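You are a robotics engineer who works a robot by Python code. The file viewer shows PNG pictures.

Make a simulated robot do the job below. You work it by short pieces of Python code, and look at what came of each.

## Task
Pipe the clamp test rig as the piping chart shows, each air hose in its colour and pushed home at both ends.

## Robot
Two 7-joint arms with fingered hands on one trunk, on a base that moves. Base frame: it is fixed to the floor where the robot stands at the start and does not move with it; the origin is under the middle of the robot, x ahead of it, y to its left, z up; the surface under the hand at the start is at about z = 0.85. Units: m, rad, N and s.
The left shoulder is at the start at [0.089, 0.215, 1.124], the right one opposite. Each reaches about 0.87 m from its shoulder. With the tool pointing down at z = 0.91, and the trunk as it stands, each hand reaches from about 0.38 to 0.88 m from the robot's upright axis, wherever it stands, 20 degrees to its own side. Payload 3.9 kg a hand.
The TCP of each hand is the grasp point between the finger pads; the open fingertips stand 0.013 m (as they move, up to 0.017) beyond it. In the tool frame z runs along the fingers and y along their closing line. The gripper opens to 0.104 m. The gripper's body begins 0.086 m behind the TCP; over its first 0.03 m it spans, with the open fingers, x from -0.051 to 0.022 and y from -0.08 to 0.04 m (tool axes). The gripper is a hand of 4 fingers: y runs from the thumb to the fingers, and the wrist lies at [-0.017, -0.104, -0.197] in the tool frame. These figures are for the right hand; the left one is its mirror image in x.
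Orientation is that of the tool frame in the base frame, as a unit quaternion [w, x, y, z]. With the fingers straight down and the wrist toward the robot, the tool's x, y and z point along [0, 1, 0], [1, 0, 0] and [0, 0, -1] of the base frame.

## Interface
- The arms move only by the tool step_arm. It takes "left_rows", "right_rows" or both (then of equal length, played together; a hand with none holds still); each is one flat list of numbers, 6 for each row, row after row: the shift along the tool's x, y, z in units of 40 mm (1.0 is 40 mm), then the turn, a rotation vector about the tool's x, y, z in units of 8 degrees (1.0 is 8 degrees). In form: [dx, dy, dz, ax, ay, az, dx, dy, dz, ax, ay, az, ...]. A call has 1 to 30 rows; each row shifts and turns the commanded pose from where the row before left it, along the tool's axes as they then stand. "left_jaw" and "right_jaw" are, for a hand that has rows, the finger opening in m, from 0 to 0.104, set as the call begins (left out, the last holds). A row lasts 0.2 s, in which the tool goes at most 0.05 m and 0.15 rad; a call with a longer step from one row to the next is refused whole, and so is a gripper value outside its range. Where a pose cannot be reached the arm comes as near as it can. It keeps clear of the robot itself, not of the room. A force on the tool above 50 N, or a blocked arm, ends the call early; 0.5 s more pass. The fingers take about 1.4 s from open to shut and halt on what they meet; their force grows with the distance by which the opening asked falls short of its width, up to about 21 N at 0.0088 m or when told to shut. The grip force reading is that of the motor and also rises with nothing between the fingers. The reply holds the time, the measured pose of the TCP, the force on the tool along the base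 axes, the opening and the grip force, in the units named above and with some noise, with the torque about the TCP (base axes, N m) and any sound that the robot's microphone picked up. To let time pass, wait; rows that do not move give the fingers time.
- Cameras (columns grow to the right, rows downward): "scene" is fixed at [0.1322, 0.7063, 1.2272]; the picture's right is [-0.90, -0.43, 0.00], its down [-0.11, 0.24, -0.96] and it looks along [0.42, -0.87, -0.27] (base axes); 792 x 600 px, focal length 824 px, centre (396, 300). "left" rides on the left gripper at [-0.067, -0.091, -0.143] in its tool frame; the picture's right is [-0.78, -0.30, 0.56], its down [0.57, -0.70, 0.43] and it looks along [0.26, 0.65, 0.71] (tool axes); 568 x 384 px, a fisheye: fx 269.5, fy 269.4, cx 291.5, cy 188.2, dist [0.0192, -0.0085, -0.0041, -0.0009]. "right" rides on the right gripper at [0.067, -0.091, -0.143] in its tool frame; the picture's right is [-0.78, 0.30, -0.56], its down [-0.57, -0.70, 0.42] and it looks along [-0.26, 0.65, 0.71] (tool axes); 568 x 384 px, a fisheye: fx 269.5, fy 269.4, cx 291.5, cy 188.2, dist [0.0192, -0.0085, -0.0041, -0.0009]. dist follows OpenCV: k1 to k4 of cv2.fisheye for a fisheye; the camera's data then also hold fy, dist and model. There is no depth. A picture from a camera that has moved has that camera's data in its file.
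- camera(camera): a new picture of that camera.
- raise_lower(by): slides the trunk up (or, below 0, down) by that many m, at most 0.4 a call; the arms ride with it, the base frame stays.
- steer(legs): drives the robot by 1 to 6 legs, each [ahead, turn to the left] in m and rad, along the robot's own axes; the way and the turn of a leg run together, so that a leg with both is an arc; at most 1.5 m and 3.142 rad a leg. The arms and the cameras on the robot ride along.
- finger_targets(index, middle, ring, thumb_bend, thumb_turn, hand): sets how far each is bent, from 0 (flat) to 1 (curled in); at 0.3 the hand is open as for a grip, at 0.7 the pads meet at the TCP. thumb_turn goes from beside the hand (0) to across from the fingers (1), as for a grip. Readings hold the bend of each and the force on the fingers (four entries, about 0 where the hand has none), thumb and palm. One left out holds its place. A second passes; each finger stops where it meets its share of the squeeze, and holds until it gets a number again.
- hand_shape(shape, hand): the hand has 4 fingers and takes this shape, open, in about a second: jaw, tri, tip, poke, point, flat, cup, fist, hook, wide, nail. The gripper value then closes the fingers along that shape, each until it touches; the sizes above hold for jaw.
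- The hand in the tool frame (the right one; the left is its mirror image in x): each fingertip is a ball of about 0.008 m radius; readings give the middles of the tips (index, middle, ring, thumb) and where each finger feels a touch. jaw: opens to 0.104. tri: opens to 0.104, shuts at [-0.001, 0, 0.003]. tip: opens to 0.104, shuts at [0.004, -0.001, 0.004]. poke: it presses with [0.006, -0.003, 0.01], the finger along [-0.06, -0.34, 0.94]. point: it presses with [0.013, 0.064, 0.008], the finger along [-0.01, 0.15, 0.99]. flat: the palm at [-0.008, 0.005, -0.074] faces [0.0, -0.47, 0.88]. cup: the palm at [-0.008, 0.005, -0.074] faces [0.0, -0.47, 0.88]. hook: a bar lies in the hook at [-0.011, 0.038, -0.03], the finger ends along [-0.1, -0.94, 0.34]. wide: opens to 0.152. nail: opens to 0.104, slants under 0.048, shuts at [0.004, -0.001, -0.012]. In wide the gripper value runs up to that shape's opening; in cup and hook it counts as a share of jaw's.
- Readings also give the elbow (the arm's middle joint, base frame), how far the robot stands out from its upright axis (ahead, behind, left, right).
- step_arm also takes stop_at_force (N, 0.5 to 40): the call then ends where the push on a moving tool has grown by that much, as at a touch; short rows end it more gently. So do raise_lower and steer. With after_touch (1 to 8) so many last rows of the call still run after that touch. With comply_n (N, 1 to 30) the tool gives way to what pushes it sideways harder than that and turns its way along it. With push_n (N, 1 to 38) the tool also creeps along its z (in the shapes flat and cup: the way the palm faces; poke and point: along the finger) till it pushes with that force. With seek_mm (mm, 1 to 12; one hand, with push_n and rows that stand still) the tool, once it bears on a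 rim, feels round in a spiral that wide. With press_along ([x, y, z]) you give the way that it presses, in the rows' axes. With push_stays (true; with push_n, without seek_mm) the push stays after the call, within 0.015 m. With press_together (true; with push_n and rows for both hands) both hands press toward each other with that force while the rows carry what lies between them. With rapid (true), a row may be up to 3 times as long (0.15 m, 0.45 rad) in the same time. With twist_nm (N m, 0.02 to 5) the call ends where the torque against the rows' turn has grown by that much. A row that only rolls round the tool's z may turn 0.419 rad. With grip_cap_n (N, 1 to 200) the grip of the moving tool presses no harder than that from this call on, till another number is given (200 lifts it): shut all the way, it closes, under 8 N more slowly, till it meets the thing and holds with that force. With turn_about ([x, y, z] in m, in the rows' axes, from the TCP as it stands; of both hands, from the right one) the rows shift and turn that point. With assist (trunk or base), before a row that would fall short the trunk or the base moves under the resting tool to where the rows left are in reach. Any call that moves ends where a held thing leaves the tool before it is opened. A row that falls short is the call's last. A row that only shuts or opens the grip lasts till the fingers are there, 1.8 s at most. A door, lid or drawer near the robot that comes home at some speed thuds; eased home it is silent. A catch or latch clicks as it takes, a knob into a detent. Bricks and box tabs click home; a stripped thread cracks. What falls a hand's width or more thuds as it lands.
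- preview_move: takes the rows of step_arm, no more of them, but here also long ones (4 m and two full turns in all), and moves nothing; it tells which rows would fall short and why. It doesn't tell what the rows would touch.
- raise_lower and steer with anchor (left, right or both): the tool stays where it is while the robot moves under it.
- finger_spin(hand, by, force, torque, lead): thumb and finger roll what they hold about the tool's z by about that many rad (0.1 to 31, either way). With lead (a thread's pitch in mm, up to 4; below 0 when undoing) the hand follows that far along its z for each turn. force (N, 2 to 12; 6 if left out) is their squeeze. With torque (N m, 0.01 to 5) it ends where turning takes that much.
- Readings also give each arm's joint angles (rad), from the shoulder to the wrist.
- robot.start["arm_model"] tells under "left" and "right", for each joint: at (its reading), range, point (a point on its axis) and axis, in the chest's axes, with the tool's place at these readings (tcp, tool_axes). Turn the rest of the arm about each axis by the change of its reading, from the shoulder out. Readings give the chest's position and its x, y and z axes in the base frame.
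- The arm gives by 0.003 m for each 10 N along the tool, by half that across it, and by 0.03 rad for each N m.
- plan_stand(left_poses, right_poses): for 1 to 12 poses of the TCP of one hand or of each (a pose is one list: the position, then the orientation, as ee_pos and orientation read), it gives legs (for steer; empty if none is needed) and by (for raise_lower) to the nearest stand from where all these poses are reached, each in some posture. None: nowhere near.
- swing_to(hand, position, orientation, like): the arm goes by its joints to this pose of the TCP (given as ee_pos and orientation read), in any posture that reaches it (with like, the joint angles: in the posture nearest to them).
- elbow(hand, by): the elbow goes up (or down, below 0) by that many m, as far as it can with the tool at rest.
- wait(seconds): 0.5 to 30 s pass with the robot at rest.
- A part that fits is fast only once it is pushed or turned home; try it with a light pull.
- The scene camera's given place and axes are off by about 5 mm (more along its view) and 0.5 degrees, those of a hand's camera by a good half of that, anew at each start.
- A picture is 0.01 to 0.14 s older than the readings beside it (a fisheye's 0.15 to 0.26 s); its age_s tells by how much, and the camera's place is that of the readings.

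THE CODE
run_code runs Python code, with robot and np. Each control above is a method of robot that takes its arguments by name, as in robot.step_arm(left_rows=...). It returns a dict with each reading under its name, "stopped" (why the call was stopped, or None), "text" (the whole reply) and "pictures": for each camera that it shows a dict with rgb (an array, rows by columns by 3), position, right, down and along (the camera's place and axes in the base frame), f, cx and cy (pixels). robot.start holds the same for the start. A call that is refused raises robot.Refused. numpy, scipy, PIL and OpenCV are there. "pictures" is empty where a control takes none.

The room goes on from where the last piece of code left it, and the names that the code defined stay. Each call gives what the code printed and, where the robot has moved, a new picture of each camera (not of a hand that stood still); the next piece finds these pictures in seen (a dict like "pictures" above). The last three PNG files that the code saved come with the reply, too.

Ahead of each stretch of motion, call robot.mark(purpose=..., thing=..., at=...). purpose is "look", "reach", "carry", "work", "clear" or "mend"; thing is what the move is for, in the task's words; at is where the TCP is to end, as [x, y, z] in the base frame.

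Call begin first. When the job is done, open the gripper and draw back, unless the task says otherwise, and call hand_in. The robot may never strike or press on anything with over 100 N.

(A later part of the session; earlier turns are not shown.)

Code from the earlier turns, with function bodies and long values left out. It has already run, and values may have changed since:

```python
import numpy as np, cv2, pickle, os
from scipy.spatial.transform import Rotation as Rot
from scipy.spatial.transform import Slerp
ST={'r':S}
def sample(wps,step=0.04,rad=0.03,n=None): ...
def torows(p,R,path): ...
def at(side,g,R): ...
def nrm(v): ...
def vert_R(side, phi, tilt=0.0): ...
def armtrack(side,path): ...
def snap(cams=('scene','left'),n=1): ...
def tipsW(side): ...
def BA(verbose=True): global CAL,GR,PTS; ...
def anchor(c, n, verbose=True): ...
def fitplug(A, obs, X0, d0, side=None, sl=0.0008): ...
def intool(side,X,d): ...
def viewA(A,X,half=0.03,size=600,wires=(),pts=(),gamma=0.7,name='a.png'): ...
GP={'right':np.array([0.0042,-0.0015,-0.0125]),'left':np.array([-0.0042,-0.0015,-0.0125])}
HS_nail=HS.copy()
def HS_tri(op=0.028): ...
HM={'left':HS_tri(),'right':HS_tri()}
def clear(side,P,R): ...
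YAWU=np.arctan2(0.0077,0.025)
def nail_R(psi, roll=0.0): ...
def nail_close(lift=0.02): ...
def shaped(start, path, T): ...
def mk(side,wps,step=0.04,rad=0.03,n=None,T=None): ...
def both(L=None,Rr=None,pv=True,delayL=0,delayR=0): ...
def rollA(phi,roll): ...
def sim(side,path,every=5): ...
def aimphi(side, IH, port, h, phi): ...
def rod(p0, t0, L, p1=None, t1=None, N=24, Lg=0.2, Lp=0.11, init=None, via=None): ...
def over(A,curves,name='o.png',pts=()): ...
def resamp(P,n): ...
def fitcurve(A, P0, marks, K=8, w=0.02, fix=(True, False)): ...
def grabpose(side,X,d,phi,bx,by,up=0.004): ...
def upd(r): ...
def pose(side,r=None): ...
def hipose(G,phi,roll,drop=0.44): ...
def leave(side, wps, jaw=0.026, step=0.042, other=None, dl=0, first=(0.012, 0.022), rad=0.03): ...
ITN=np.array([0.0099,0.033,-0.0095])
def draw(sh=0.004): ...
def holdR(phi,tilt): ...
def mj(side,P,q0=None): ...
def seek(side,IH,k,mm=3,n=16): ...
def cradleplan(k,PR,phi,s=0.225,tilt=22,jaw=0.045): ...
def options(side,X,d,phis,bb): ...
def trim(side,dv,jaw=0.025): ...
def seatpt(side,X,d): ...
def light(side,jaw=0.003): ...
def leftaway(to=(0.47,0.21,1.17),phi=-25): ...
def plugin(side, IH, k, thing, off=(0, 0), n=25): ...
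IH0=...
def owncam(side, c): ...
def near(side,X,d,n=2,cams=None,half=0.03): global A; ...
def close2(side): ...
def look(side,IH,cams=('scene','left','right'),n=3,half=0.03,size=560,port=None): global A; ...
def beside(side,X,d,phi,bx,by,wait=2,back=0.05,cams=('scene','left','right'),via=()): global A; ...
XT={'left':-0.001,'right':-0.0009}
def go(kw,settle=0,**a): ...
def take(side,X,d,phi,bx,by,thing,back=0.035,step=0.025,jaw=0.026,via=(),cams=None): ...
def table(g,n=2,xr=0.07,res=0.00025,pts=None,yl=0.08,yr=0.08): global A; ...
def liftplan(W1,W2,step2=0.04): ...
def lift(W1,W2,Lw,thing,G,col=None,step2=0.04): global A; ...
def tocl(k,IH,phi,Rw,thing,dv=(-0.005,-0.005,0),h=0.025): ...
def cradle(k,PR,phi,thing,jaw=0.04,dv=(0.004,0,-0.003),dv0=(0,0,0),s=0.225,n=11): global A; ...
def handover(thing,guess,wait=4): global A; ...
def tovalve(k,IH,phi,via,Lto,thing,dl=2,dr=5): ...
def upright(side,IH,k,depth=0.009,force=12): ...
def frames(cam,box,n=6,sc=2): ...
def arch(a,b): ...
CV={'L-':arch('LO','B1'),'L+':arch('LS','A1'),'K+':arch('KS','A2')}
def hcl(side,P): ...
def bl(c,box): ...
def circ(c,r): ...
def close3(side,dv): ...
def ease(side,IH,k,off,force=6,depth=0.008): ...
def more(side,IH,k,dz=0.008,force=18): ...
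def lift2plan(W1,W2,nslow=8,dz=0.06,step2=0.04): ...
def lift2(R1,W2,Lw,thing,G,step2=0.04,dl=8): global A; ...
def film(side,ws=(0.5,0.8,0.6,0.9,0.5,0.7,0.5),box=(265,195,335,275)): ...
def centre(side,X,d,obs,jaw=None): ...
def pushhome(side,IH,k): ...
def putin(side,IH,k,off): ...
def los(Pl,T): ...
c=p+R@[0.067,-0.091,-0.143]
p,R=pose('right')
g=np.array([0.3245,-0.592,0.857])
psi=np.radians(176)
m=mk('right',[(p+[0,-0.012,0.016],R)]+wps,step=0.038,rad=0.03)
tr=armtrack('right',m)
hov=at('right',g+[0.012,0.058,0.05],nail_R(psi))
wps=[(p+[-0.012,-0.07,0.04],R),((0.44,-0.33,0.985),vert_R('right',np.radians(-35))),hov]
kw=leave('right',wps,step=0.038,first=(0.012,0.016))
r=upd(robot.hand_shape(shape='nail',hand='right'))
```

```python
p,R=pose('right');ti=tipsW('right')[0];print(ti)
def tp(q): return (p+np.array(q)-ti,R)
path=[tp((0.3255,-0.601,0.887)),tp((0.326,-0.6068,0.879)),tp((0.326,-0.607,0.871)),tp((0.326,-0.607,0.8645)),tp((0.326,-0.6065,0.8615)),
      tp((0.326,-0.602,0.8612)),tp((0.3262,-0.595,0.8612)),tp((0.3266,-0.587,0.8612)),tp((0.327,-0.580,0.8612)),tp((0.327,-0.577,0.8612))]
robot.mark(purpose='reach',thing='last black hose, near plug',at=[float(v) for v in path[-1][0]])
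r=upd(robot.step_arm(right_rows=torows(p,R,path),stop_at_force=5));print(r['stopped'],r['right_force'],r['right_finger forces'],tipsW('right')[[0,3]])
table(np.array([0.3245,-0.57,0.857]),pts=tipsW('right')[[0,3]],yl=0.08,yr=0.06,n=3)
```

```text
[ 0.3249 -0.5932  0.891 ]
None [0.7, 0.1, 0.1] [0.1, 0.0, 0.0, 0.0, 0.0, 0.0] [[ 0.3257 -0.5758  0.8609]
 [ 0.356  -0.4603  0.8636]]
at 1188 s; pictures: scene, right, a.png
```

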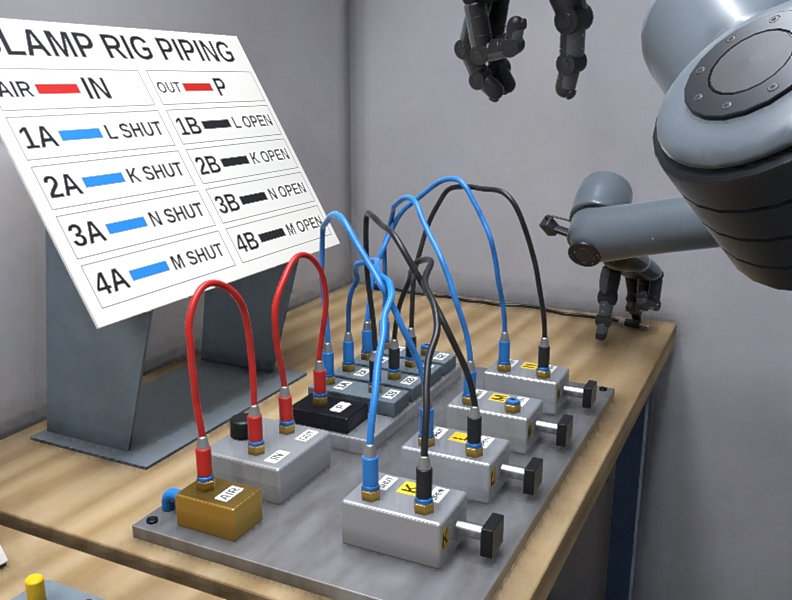

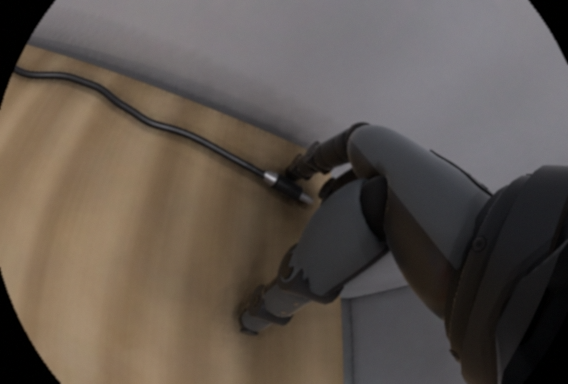

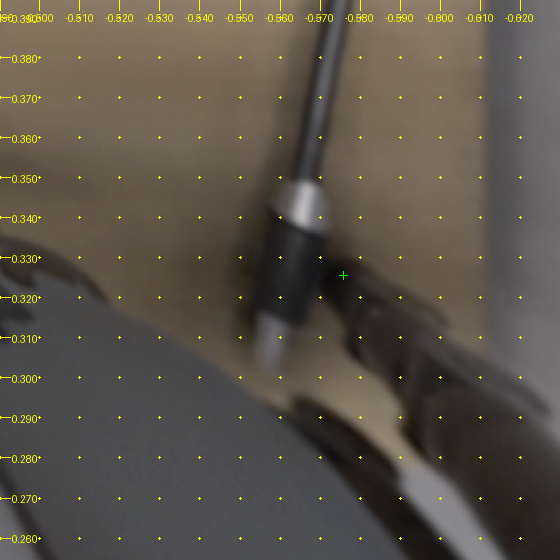

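```python
g=np.array([0.3265,-0.562,0.857]);psi=np.radians(168)
Rn=nail_R(psi);u=np.array([-np.sin(psi),np.cos(psi),0.]);w=Rn@(ITN-GP['right']);c=g+u*(0.0155-w@u);c[2]=0.8615-w[2];ST['pick']=(c,u,Rn)
P=at('right',c,Rn);p,R=pose('right');sl=Slerp([0,1],Rot.from_matrix([R,Rn]));print(P[0]-p,clear('right',*P)['wall'],P[0]+Rn@ITN)
path=[(p+(P[0]-p)*[f,f,z],sl(f).as_matrix()) for f,z in ((0.3,0.0),(0.6,0.2),(0.85,0.5),(1,0.8),(1,1))]
robot.mark(purpose='reach',thing='last black hose, near plug',at=[float(v) for v in P[0]])
r=upd(robot.step_arm(right_rows=torows(p,R,path),right_jaw=0.052));print(r['stopped'],r['right_force'],r['right_finger forces'],tipsW('right')[[0,3]])
draw(0.002)
table(g,pts=tipsW('right')[[0,3]],xr=0.05,yl=0.07,yr=0.07);print(tipsW('right')[[0,3]])
```

```text
[-0.0089 -0.0258 -0.0125] (0.03, 2) [ 0.3186 -0.5762  0.8615]
None [0.7, 0.0, 0.2] [0.0, 0.0, 0.0, 0.0, 0.0, 0.0] [[ 0.3203 -0.5736  0.8613]
 [ 0.3429 -0.5126  0.8594]]
draw stopped in row 7 ( 0.0175 [[ 0.3274 -0.5582  0.8573]
 [ 0.3358 -0.5258  0.8583]] [0.6, 0.1, 0.9]
[[ 0.3274 -0.5582  0.8573]
 [ 0.3358 -0.5258  0.8583]]
at 1192 s; pictures: scene, right, a.png
```

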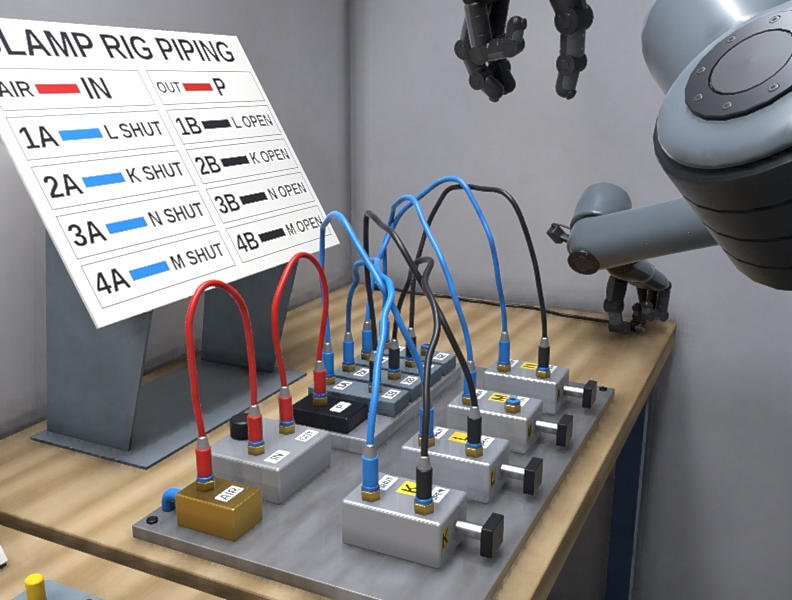

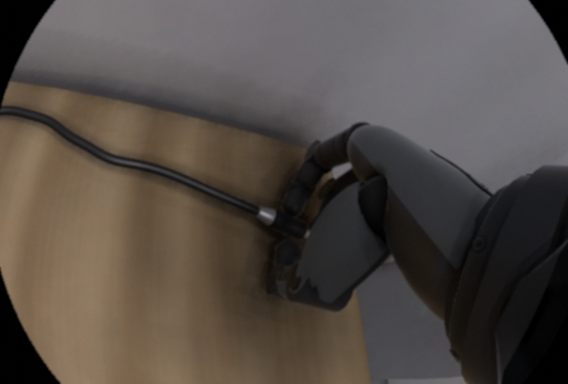

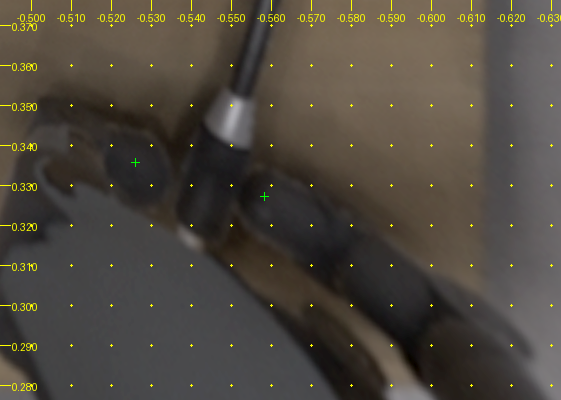

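```python
r=nail_close()
assert r['right_finger forces'][0]>2.5
C=snap(('scene','left'),2);A={k:anchor(C[k],k,False) for k in C}
CV['M+']=fitcurve(A,rod(PTS['MS']+[0,0,0.033],[0,0,1],0.42,PTS['A4']+[0,0,0.033],[0,0,-1],Lg=0.13),{'scene':np.array([(466,340),(452,290),(437,245),(420,210),(405,197),(392,215)]),'left':np.array([(345,258),(333,230),(322,190),(322,160),(328,138),(338,130)])},fix=(True,True))[0]
over(A,[CV['N-'],CV['N+'],CV['M+']])
SKIP={'MO'};G=np.array([0.305,-0.075,0.99]);PH=hipose(G,52,24);HM['left']=HS_tri(0.028)
for phi in (0,10,20,30):
    Pg,Rg,ring=grabpose('left',G+[0.008,0.012,0],np.array([0,0,-1.]),phi,26,8);pre=(Pg+0.06*nrm(ring*[1,1,0])+[0,0,0.01],Rg)
    Pi=aimphi('left',IH0['left'],PTS['MO'],-0.014,phi)
    print(phi,mj('left',pre),mj('left',(Pg,Rg)),mj('left',Pi),{k:v for k,v in clear('left',*Pi).items() if v[0]<0.02},hcl('left',pre),hcl('left',Pi))
```

```text
shut [4.3, 0.1, 0.1, 0.0, 5.2, 0.1] [-0.4, -0.2, 3.8] [[ 0.3286 -0.5545  0.8573]
 [ 0.3341 -0.5281  0.8582]]
lift None [2.8, 0.0, 0.1, 0.0, 2.8, 0.0] 0.0099 [0.008, 0.0114, -0.0132] [-0.0001, -0.0143, -0.014]
0 (0.41, 4) (0.54, 4) (0.78, 2) {'blocks': (0.014, 12), 'ports': (0.002, 1)} {'L-': 0.04, 'L+': 0.057, 'K+': 0.112, 'K-': 0.052, 'N+': 0.124, 'N-': 0.114, 'M+': 0.07} {'L-': 0.055, 'L+': 0.062, 'K+': 0.122, 'K-': 0.068, 'N+': 0.08, 'N-': 0.078, 'M+': 0.007}
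10 (0.42, 4) (0.58, 4) (0.72, 2) {'blocks': (0.014, 12), 'ports': (-0.0, 1)} {'L-': 0.053, 'L+': 0.068, 'K+': 0.122, 'K-': 0.064, 'N+': 0.133, 'N-': 0.121, 'M+': 0.081} {'L-': 0.058, 'L+': 0.065, 'K+': 0.129, 'K-': 0.074, 'N+': 0.085, 'N-': 0.078, 'M+': 0.005}
20 (0.45, 4) (0.63, 4) (0.62, 6) {'blocks': (0.014, 12), 'ports': (-0.0, 1)} {'L-': 0.063, 'L+': 0.082, 'K+': 0.134, 'K-': 0.078, 'N+': 0.141, 'N-': 0.125, 'M+': 0.092} {'L-': 0.057, 'L+': 0.068, 'K+': 0.133, 'K-': 0.077, 'N+': 0.087, 'N-': 0.078, 'M+': 0.005}
30 (0.49, 4) (0.6, 6) (0.48, 6) {'blocks': (0.014, 12), 'ports': (0.002, 1)} {'L-': 0.074, 'L+': 0.098, 'K+': 0.149, 'K-': 0.091, 'N+': 0.149, 'N-': 0.129, 'M+': 0.102} {'L-': 0.058, 'L+': 0.071, 'K+': 0.134, 'K-': 0.081, 'N+': 0.087, 'N-': 0.073, 'M+': 0.007}
at 1196 s; pictures: scene, right, o.png
```

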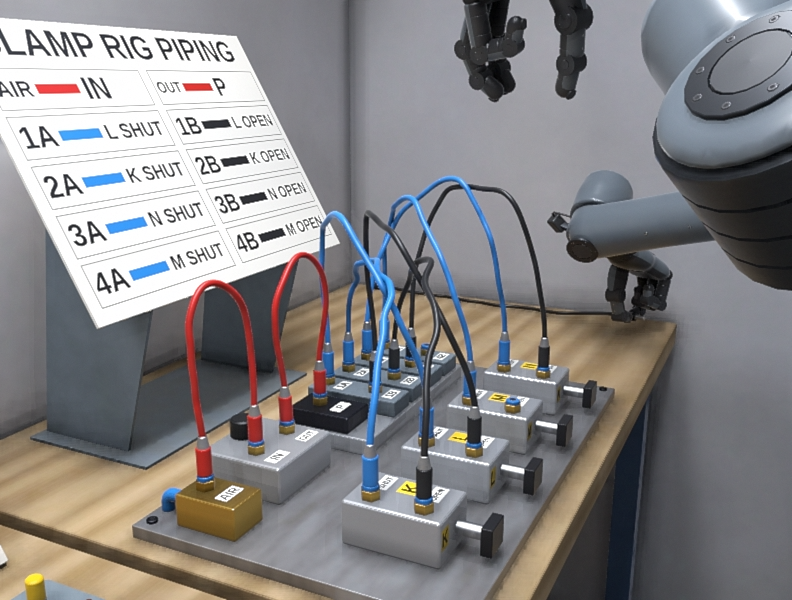

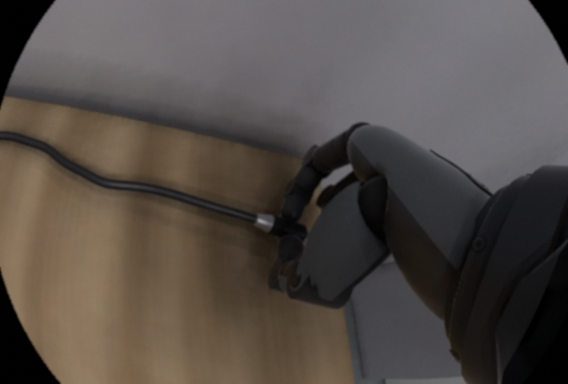

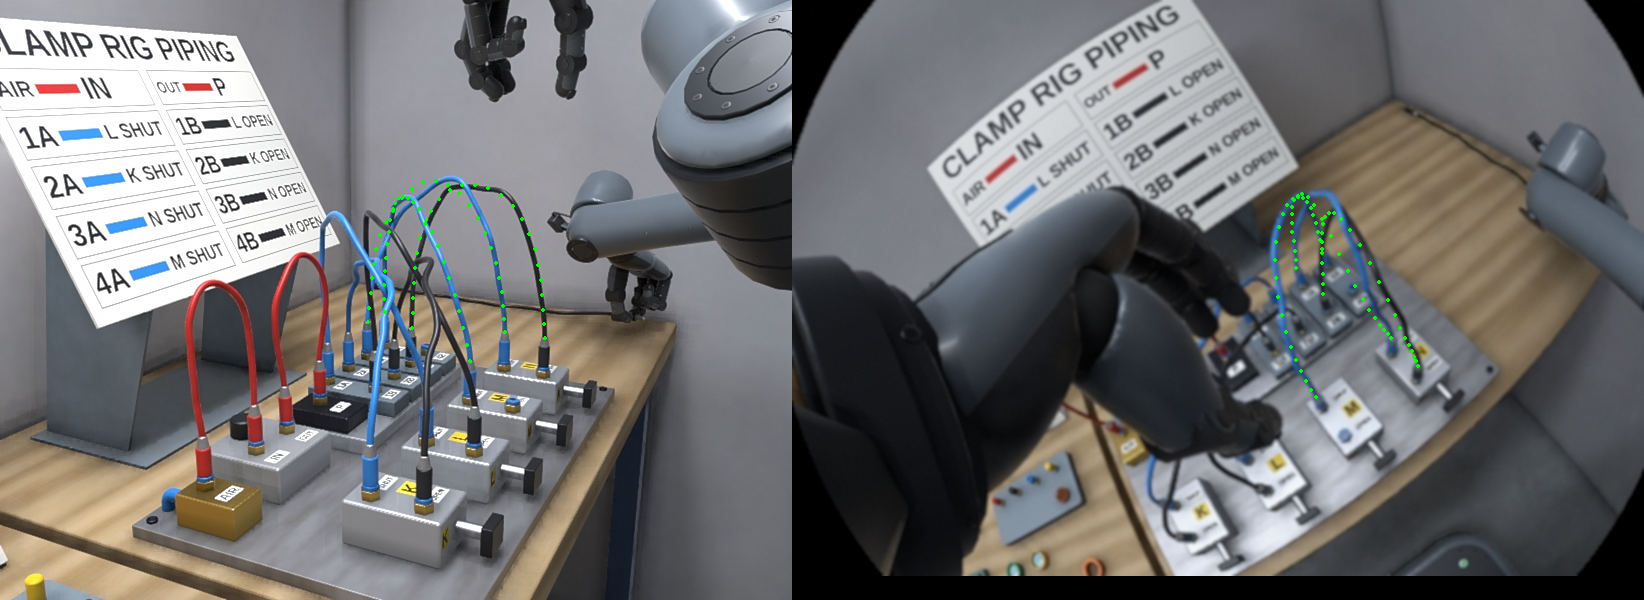

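```python
W1=[((0.42,-0.53,0.98),rollA(-88,0)),((0.52,-0.53,1.12),rollA(-78,6)),((0.60,-0.53,1.265),rollA(-72,12))]
W2=[hipose((0.63,-0.45,0.96),-50,13),hipose((0.50,-0.34,0.99),-8,18),hipose((0.35,-0.26,0.99),30,24),hipose((0.29,-0.17,0.99),46,25),PH]
HM['right']=HS_nail;R1=lift2plan(W1,W2,step2=0.038)
Pg,Rg,ring=grabpose('left',G+[0.016,0.012,0],np.array([0,0,-1.]),16,27,8);pre=(Pg+0.06*nrm(ring*[1,1,0])+[0,0,0.01],Rg)
Lw=[((0.32,-0.005,1.11),vert_R('left',np.radians(5),np.radians(22))),pre];SKIP=set()
L_=mk('left',Lw,step=0.028,rad=0.04);sim('left',L_);print([min(hcl('left',a).values()) for a in L_]);kw=both(L_,R1,delayL=8);assert ST['ok']
st=R1[-1];R2=shaped(st,sample([st]+[(np.array(a,float),b_) for a,b_ in W2],0.038,0.06),6);assert len(R2)<=30 and len(R1)<=30
lift2(R1,W2,Lw,'last black hose',G,step2=0.038)
```

```text
n 20 margin 0.45 row 8 joint 6 end q [ 1.14  0.58 -0.06  0.75 -0.27 -1.55  1.05] elbow [ 0.23 -0.32  1.35]
  n 49 margin 0.03 row 39 joint 6 end q [ 0.78  0.25  0.15  2.26  0.99 -1.89  0.  ] elbow [ 0.19 -0.27  1.23]
rows 20 29 elbow y -0.361 wrist y -0.439 wall 0.032
[[0.678, -0.473, 0.897], [0.664, -0.464, 0.916], [0.626, -0.436, 0.95], [0.571, -0.392, 0.974], [0.508, -0.345, 0.986], [0.437, -0.303, 0.991], [0.366, -0.256, 0.991], [0.315, -0.186, 0.99], [0.302, -0.111, 0.99], [0.305, -0.077, 0.99]]
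  n 10 margin 0.13 row 1 joint 4 end q [-0.01  0.53 -1.06  2.06 -0.52 -1.09  1.72] elbow [-0.04  0.35  1.14]
[0.131, 0.117, 0.102, 0.086, 0.07, 0.06, 0.055, 0.054, 0.055, 0.053]
rows 20 hand-hand (0.243, 12, 22, 23)
  left {} q [-0.01  0.53 -1.06  2.06 -0.52 -1.09  1.72] elbow [-0.04  0.35  1.14]
  right {} q [ 1.14  0.58 -0.06  0.75 -0.27 -1.55  1.05] elbow [ 0.23 -0.32  1.35]
rows 20 hand-hand (0.243, 12, 22, 23)
  left {} q [-0.01  0.53 -1.06  2.06 -0.52 -1.09  1.72] elbow [-0.04  0.35  1.14]
  right {} q [ 1.14  0.58 -0.06  0.75 -0.27 -1.55  1.05] elbow [ 0.23 -0.32  1.35]
left t 1200.8  [ 0.3043 -0.0038  1.0057] F [0.3, -0.7, 0.0] ff [0.1, 0.1, 0.0, 0.0, 0.0] 
right t 1200.8  [ 0.6008 -0.5283  1.3212] F [0.5, -0.6, 0.0] ff [6.8, 0.0, 0.0, 0.1, 7.2] 
rows 29 hand-hand (0.185, 27, 22, 23)
  right {} q [ 0.77  0.25  0.15  2.26  1.   -1.89  0.01] elbow [ 0.19 -0.27  1.23]
right t 1208.0  [ 0.3935 -0.1068  1.4242] F [-1.6, -0.2, -0.6] ff [6.7, 0.1, 0.0, 0.1, 7.2] 
[0.707, 0.628, 0.047, 2.281, 1.243, -1.592, 0.15]
scene box 523 285 scale 7.692
left box 330 175 scale 5.769
at 1213 s; pictures: scene, right, left, a.png
```

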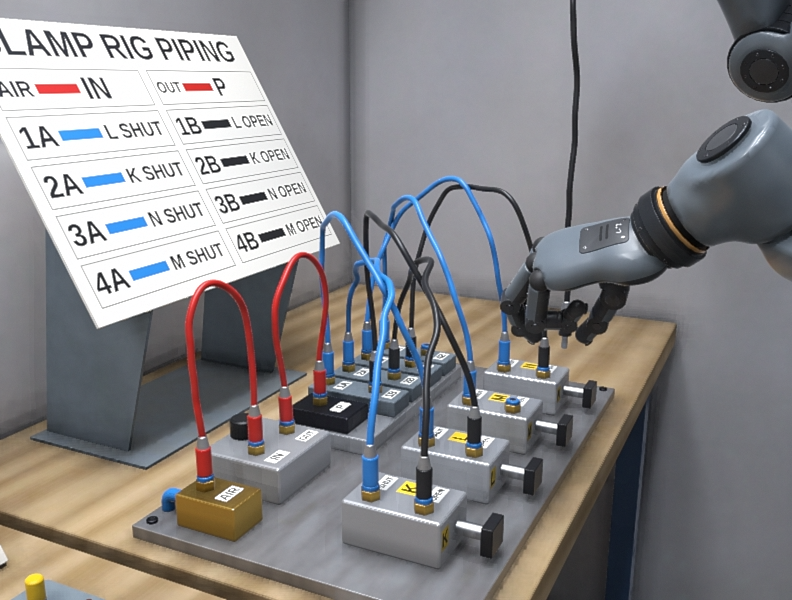

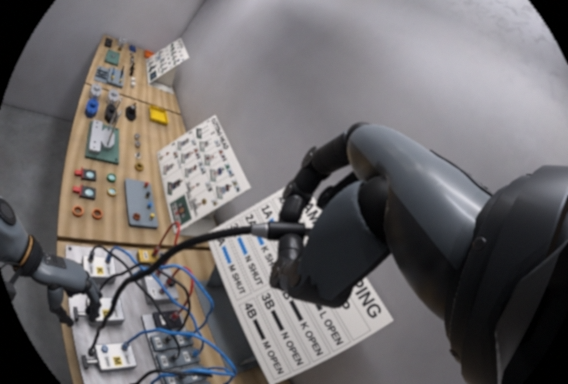

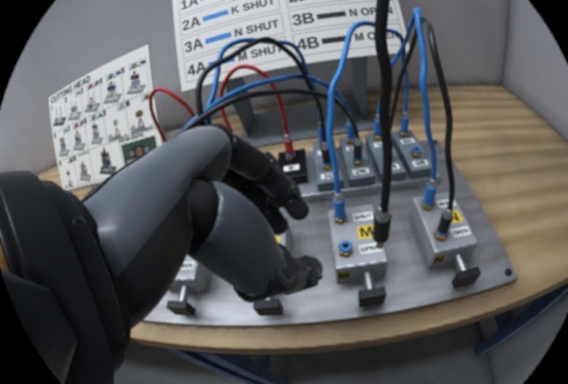

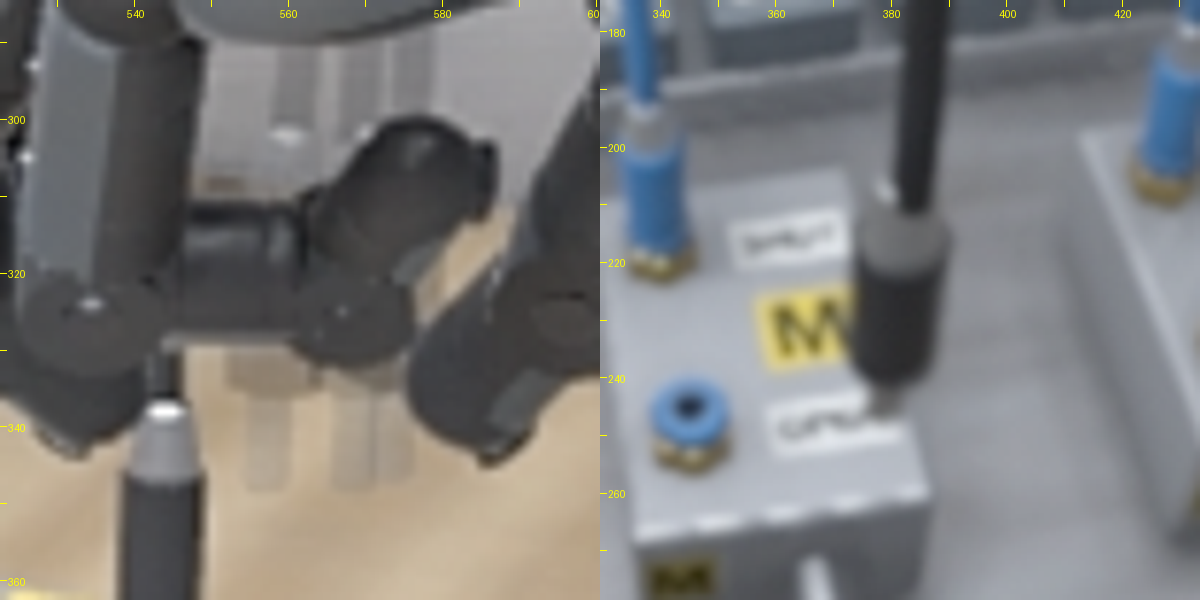

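```python
upd(robot.wait(seconds=30))
film('left',ws=(0.5,1.3,1.6,1.9,1.5),box=(345,185,415,265))
C=snap(('scene','left','right'),3);A={k:anchor(C[k],k,False) for k in C};viewA(A,G+[0.012,0.01,0],0.04,600)
```

```text
1243.0 1244.3 1245.9 1247.8 1249.3 scene box 523 285 scale 7.692
left box 330 175 scale 5.769
right box 73 334 scale 15.789
at 1249 s; pictures: scene, b.png, a.png
```

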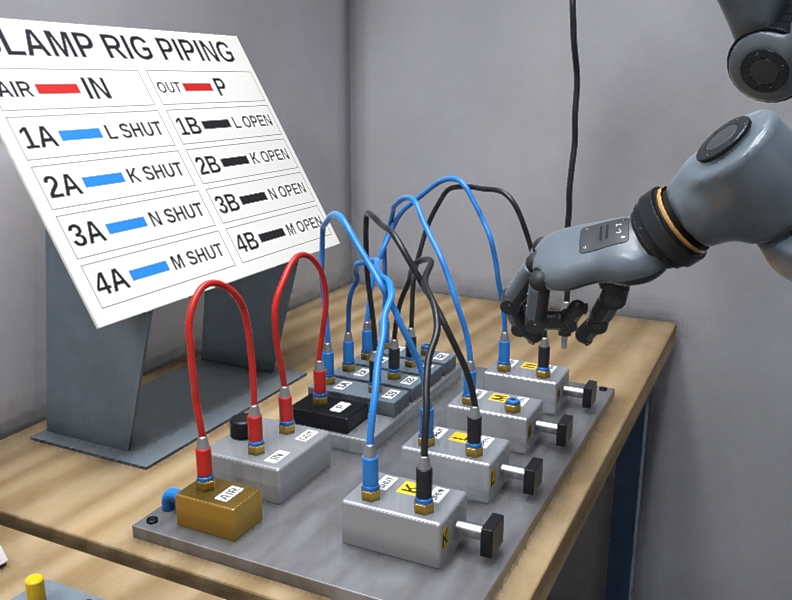

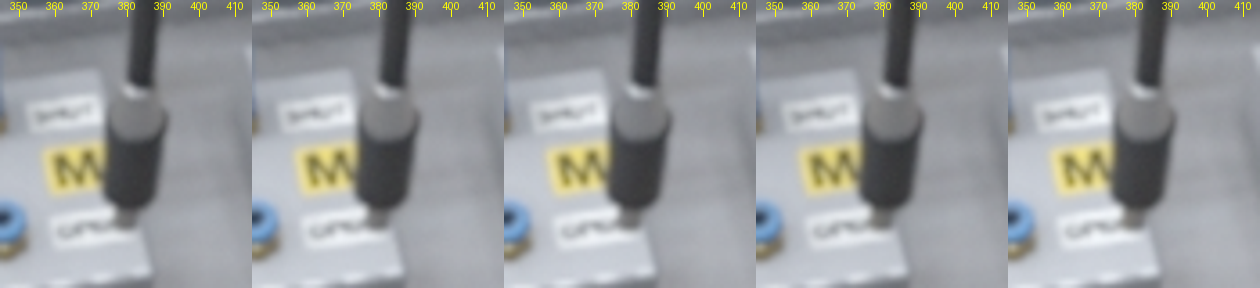

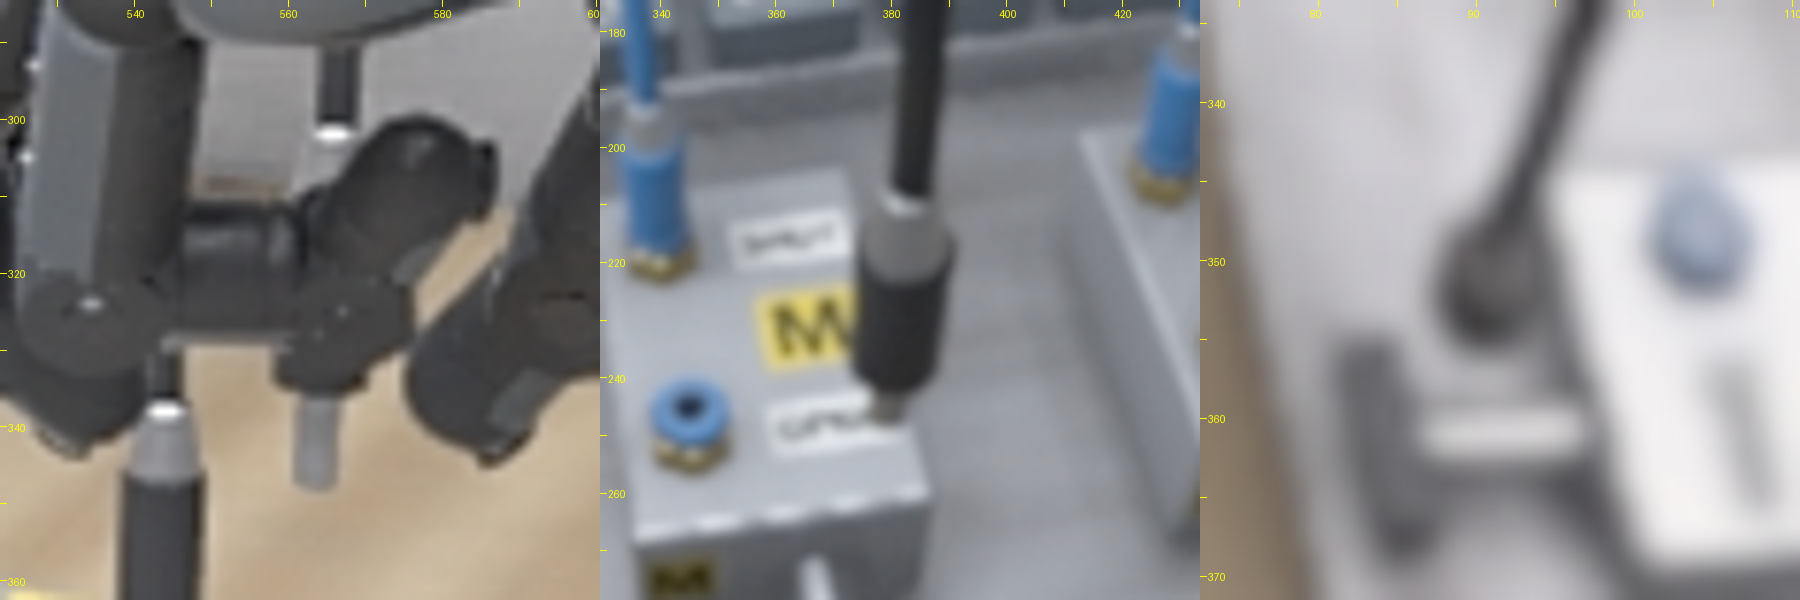

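```python
X,d=fitplug(A,[('scene','front',(564.2,334.3),.5),('scene','tip',(563.5,347.2),.6),('scene','top',(566,301.3),.7),('left','top',(383,208.3),.7),('left','rear',(382.3,216.5),.7),('left','front',(380.3,235.8),.7),('left','tip',(379.2,245.5),.8),('right','mid',(90.7,351.8),.8)],G,[0,0,-1])
take('left',X+[0,0.0,0],d,18,27,8,'last black hose, hanging plug',back=0.025)
```

```text
res [-0.6 -0.1 -0.9 -0.8  0.6 -0.3 -0.1 -1.  -0.2  0.8  0.1  1.4  0.3  0.7  1.2  0.4  0.   0. ]
centre [ 0.3146 -0.0634  0.9932] dir [ 0.016 -0.01  -1.   ] tip [ 0.315  -0.0637  0.9682]
rows 5 hand-hand (0.233, 4, 22, 23)
  left {} q [ 0.05  0.34 -1.12  1.89 -0.61 -1.14  1.78] elbow [-0.02  0.29  1.12]
left t 1251.2  [ 0.3101 -0.0621  0.9976] F [-0.1, -0.9, 0.1] ff [0.0, 0.0, 0.0, 0.0, 0.1] 
off [-0.4 -0.3 -0.7]
scene {'tip': (563.0, 346.7), 'front': (563.9, 334.2), 'rear': (565.7, 310.9), 'top': (566.4, 301.1)}
left {'tip': (301.8, 257.4), 'front': (299.1, 248.2), 'rear': (293.2, 228.2), 'top': (290.4, 218.6)}
scene box 535 293 scale 10.345
left box 254 196 scale 7.143
centre [0.4 3.2 5.5] at tips [-0.3  3.4  4. ] dir [ 0.45 -0.12  0.88]
at 1251 s; pictures: scene, left, a.png
```

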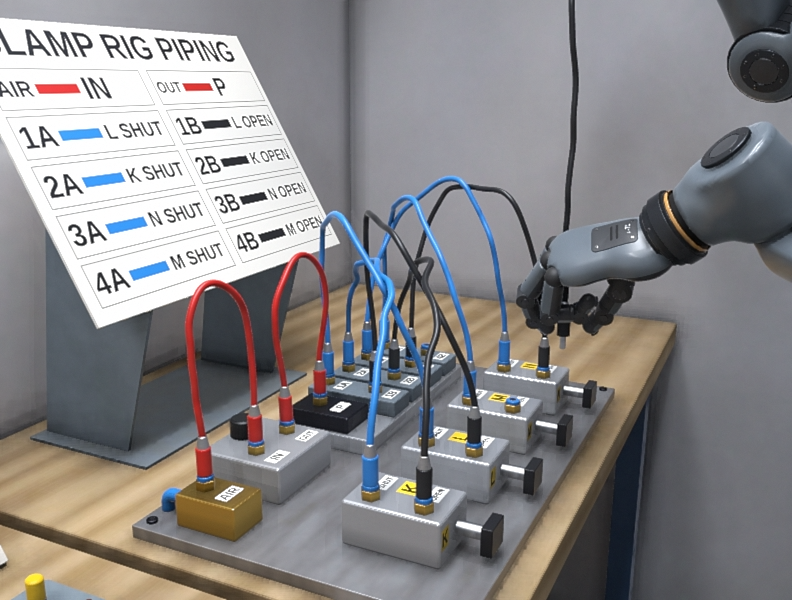

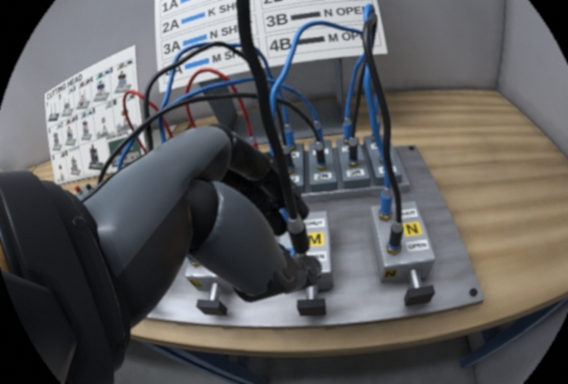

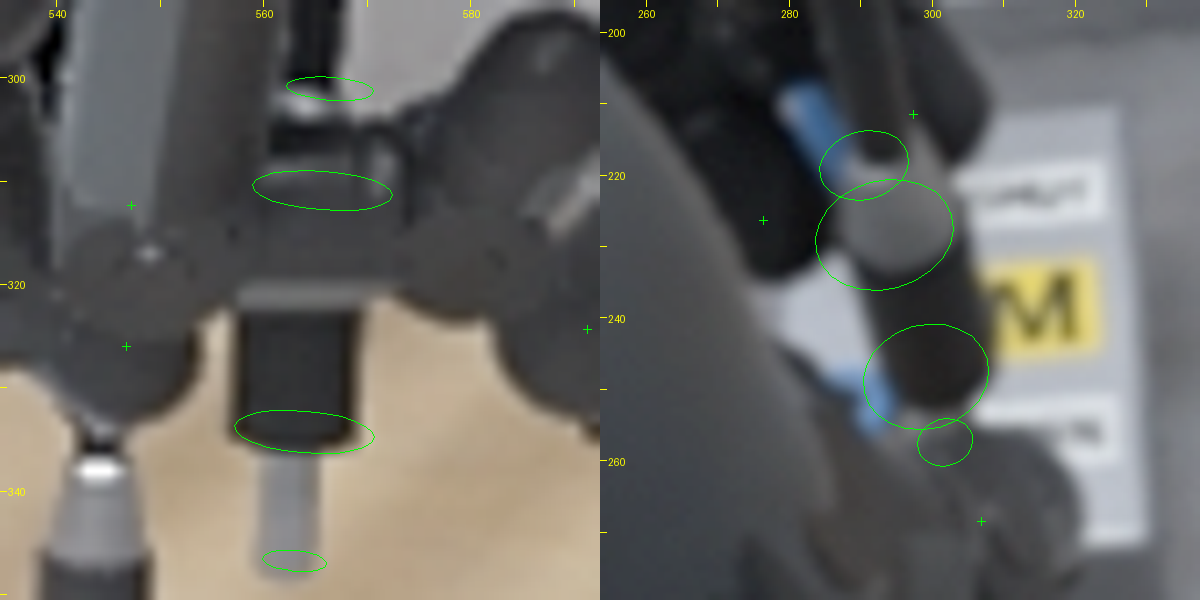

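```python
X,d=fitplug(A,[('scene','tip',(562.1,347.3),.5),('scene','front',(562.9,334.5),.5),('left','rear',(295,227.3),.6),('left','front',(301,246.5),.7),('left','top',(292,218),.8)],X,d)
c,dd=intool('left',X,d);dv=c-(np.array([XT['left'],0.0028,0.004])+dd*0.002);print(dv*1000)
assert np.abs(dv).max()<0.003
print(close3('left',(dv[0]-dv[2]*dd[0]/dd[2],0.5*dv[1],0)));near('left',X,d,n=3)
```

```text
res [-0.4 -0.6 -0.2  0.2 -0.1  0.   0.1  0.9  0.1 -0.3  0.   0. ]
centre [ 0.316  -0.0646  0.9923] dir [ 0.015 -0.024 -1.   ] tip [ 0.3164 -0.0652  0.9673]
[-0.2956  1.5014  1.3651]
light t 1252.7 0.0085 [1.4, 2.2, 0.0, 0.0, 3.3, 0.0] [[-0.0077, 0.0107, 0.0036], [0.01, 0.0093, 0.0043], [0.0297, -0.0073, -0.0562], [-0.0013, -0.0131, 0.0024]]
t 1253.5 grip [7.7, 13.5, 0.0, 0.0, 18.2, 0.0] [[-0.007, 0.0074, 0.0036], [0.01, 0.0093, 0.0043], [0.0306, -0.0056, -0.0626], [-0.001, -0.0096, 0.0007]]
True
scene {'tip': (561.9, 347.0), 'front': (562.8, 334.6), 'rear': (564.5, 311.4), 'top': (565.2, 301.6)}
left {'tip': (304.3, 258.4), 'front': (301.5, 249.2), 'rear': (295.4, 229.5), 'top': (292.5, 220.0)}
scene box 534 294 scale 10.345
left box 256 197 scale 7.143
centre [-0.2  2.2  6.9] at tips [-1.7  2.6  4. ] dir [ 0.44 -0.12  0.89]
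at 1254 s; pictures: scene, left, a.png
```

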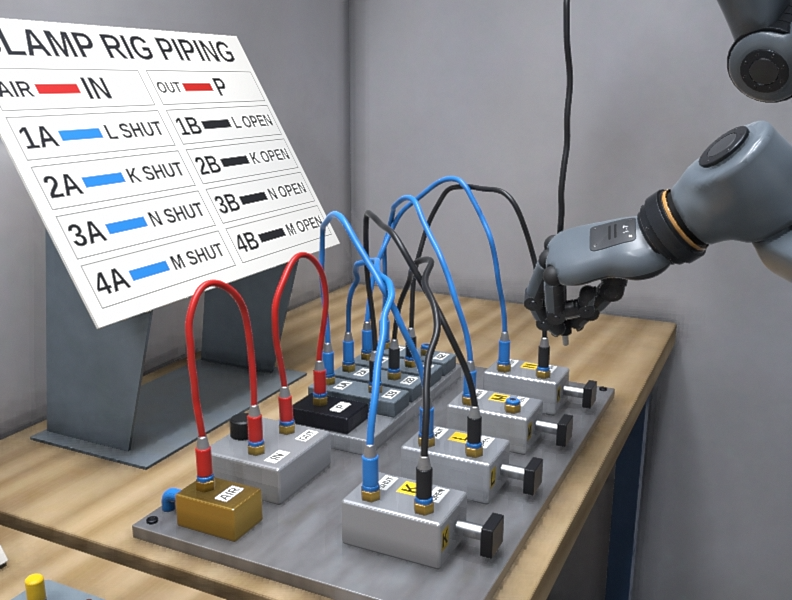

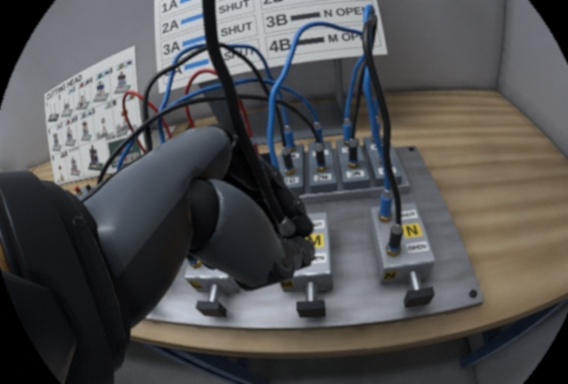

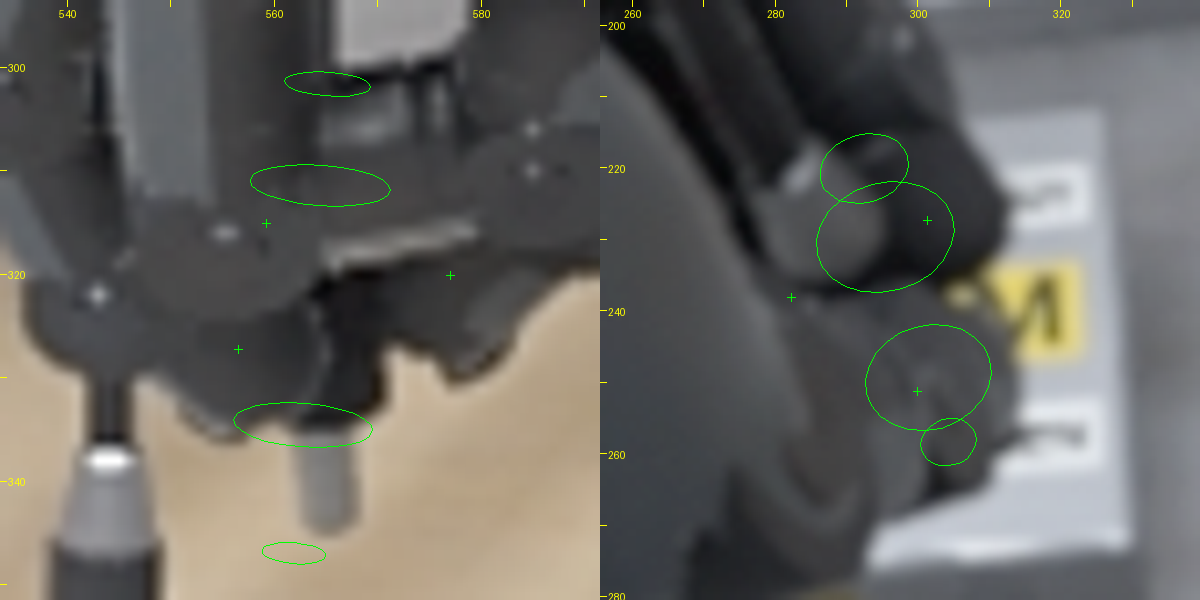

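```python
X,d=fitplug(A,[('scene','tip',(565.3,343.8),.5),('scene','front',(564.7,332.7),.6),('left','rear',(287,229),.7),('left','top',(281,220),.8)],X,d,side='left',sl=0.0015)
IHL=intool('left',X,d);print(IHL);IHL=(IHL[0],nrm([min(0.25,IHL[1][0]),IHL[1][1],0.96]));SKIP={'MO'}
for ph in (20,28,35):
    Pi=aimphi('left',IHL,PTS['MO'],-0.014,ph);print(ph,{k:v for k,v in clear('left',*Pi).items() if v[0]<0.02},mj('left',Pi),hcl('left',Pi))
P1=at('right',(0.335,-0.284,1.125),holdR(-12,12));print(mj('right',P1),hcl('right',P1))
X,d=tocl('MO',IHL,28,[at('right',(0.385,-0.225,1.29),rollA(18,12)),P1],'last black hose to M OPEN',dv=(-0.012,-0.005,0),h=0.025)
```

```text
res [-0.2  0.3  0.3 -0.5  0.1  0.5 -0.1 -0.3 -0.7  0.   0.   0.   0.4]
in tool: centre [1.4 2.  3.2] dir [ 0.274 -0.22   0.936]
centre [ 0.3145 -0.0617  0.9947] dir [-0.029 -0.214 -0.976] tip [ 0.3137 -0.067   0.9703]
(array([0.0014, 0.002 , 0.0032]), array([ 0.2742, -0.2202,  0.9361]))
20 {'blocks': (0.013, 12), 'ports': (0.007, 1)} (0.63, 2) {'L-': 0.053, 'L+': 0.065, 'K+': 0.137, 'K-': 0.079, 'N+': 0.094, 'N-': 0.088, 'M+': 0.013}
28 {'blocks': (0.013, 12), 'ports': (0.008, 1)} (0.54, 2) {'L-': 0.053, 'L+': 0.069, 'K+': 0.14, 'K-': 0.083, 'N+': 0.097, 'N-': 0.085, 'M+': 0.013}
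35 {'blocks': (0.013, 12), 'ports': (0.009, 1)} (0.46, 2) {'L-': 0.055, 'L+': 0.072, 'K+': 0.141, 'K-': 0.084, 'N+': 0.097, 'N-': 0.078, 'M+': 0.014}
(0.14, 4) {'L-': 0.3, 'L+': 0.313, 'K+': 0.309, 'K-': 0.281, 'N+': 0.172, 'N-': 0.152, 'M+': 0.218}
rows 13 hand-hand (0.137, 11, 22, 13)
  left {} q [ 0.16  0.15 -1.1   1.54 -0.69 -1.34  1.83] elbow [0.01 0.24 1.12]
  right {} q [-0.24  0.53 -0.03  2.41  0.38 -1.41  0.64] elbow [-0.09 -0.37  1.15]
  n 13 margin 0.04 row 8 joint 4 end q [-0.24  0.53 -0.03  2.41  0.38 -1.41  0.64] elbow [-0.09 -0.37  1.15]
left t 1257.0  [ 0.3555 -0.0417  0.9469] F [-0.6, 0.8, 0.0] ff [8.4, 14.0, 0.0, 0.0, 18.0] 
right t 1257.0  [ 0.3365 -0.288   1.114 ] F [0.9, -0.8, -0.3] ff [7.0, 0.1, 0.1, 0.1, 6.4] 
scene {'tip': (511.3, 394.1), 'front': (511.9, 381.9), 'rear': (513.0, 359.2), 'top': (513.5, 349.6)} port [512.3 398.7]
left {'tip': (307.1, 258.1), 'front': (300.5, 248.8), 'rear': (286.6, 229.0), 'top': (280.1, 219.6)} port [308.2 262.7]
right {'tip': (67.6, 218.9), 'front': (64.8, 214.5), 'rear': (59.2, 205.8), 'top': (56.8, 201.8)} port [ 67.8 221.1]
scene box 483 349 scale 9.655
left box 256 203 scale 6.667
right box 43 193 scale 14.0
tip off [ 1.4 -0.6  4.5] [[-0.007, 0.0074, 0.0036], [0.01, 0.0093, 0.0043], [0.0296, -0.0057, -0.0647], [-0.001, -0.0096, 0.0007]]
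at 1257 s; pictures: scene, right, left, a.png
```

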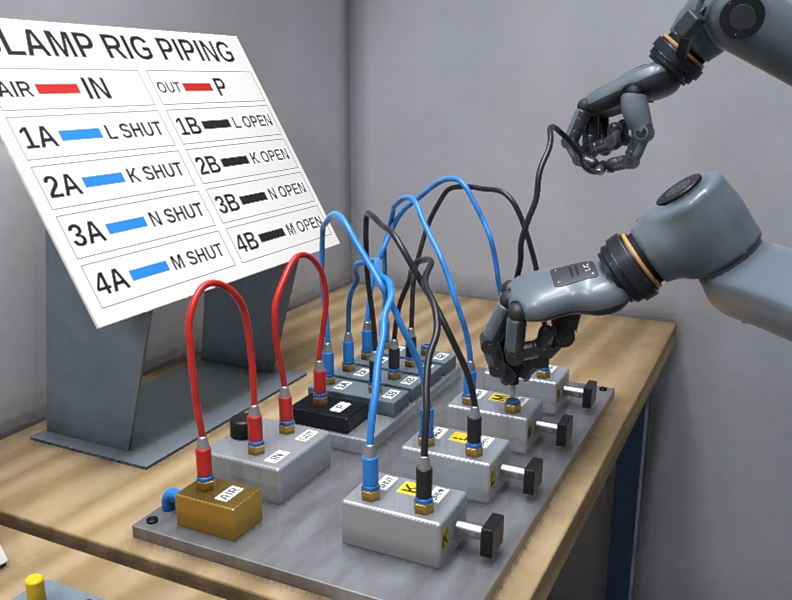

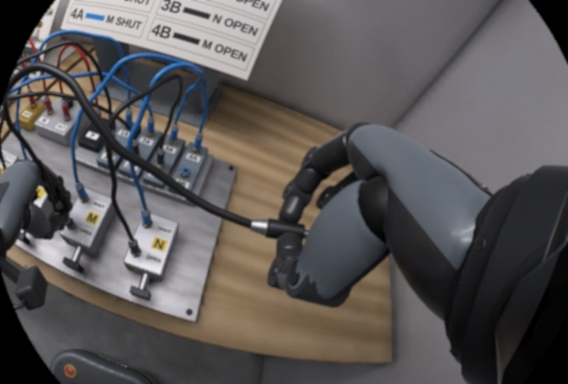

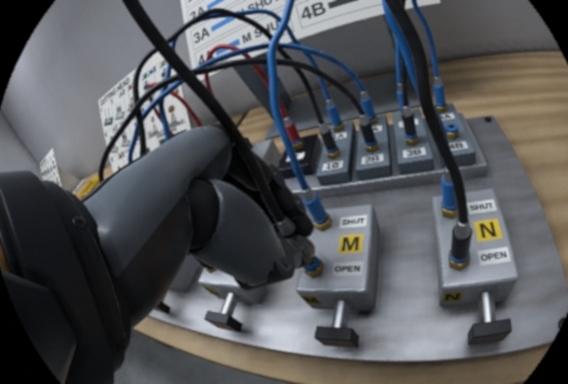

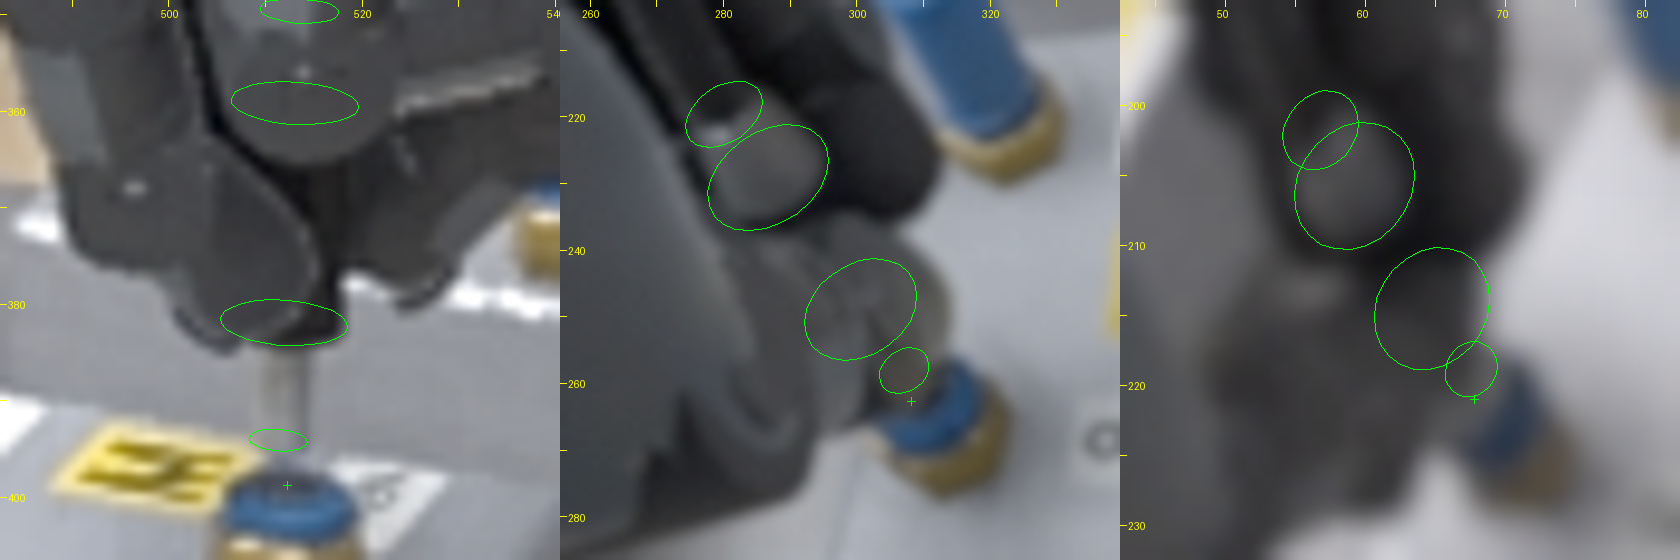

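```python
C=snap(('scene','left','right'),10);A={k:anchor(C[k],k,False) for k in C}
viewA(A,PTS['MO']+[0,0,0.02],0.028,640,gamma=0.5)
```

```text
scene box 486 352 scale 11.852
left box 259 209 scale 8.205
right box 45 196 scale 17.778
at 1257 s; pictures: a.png
```

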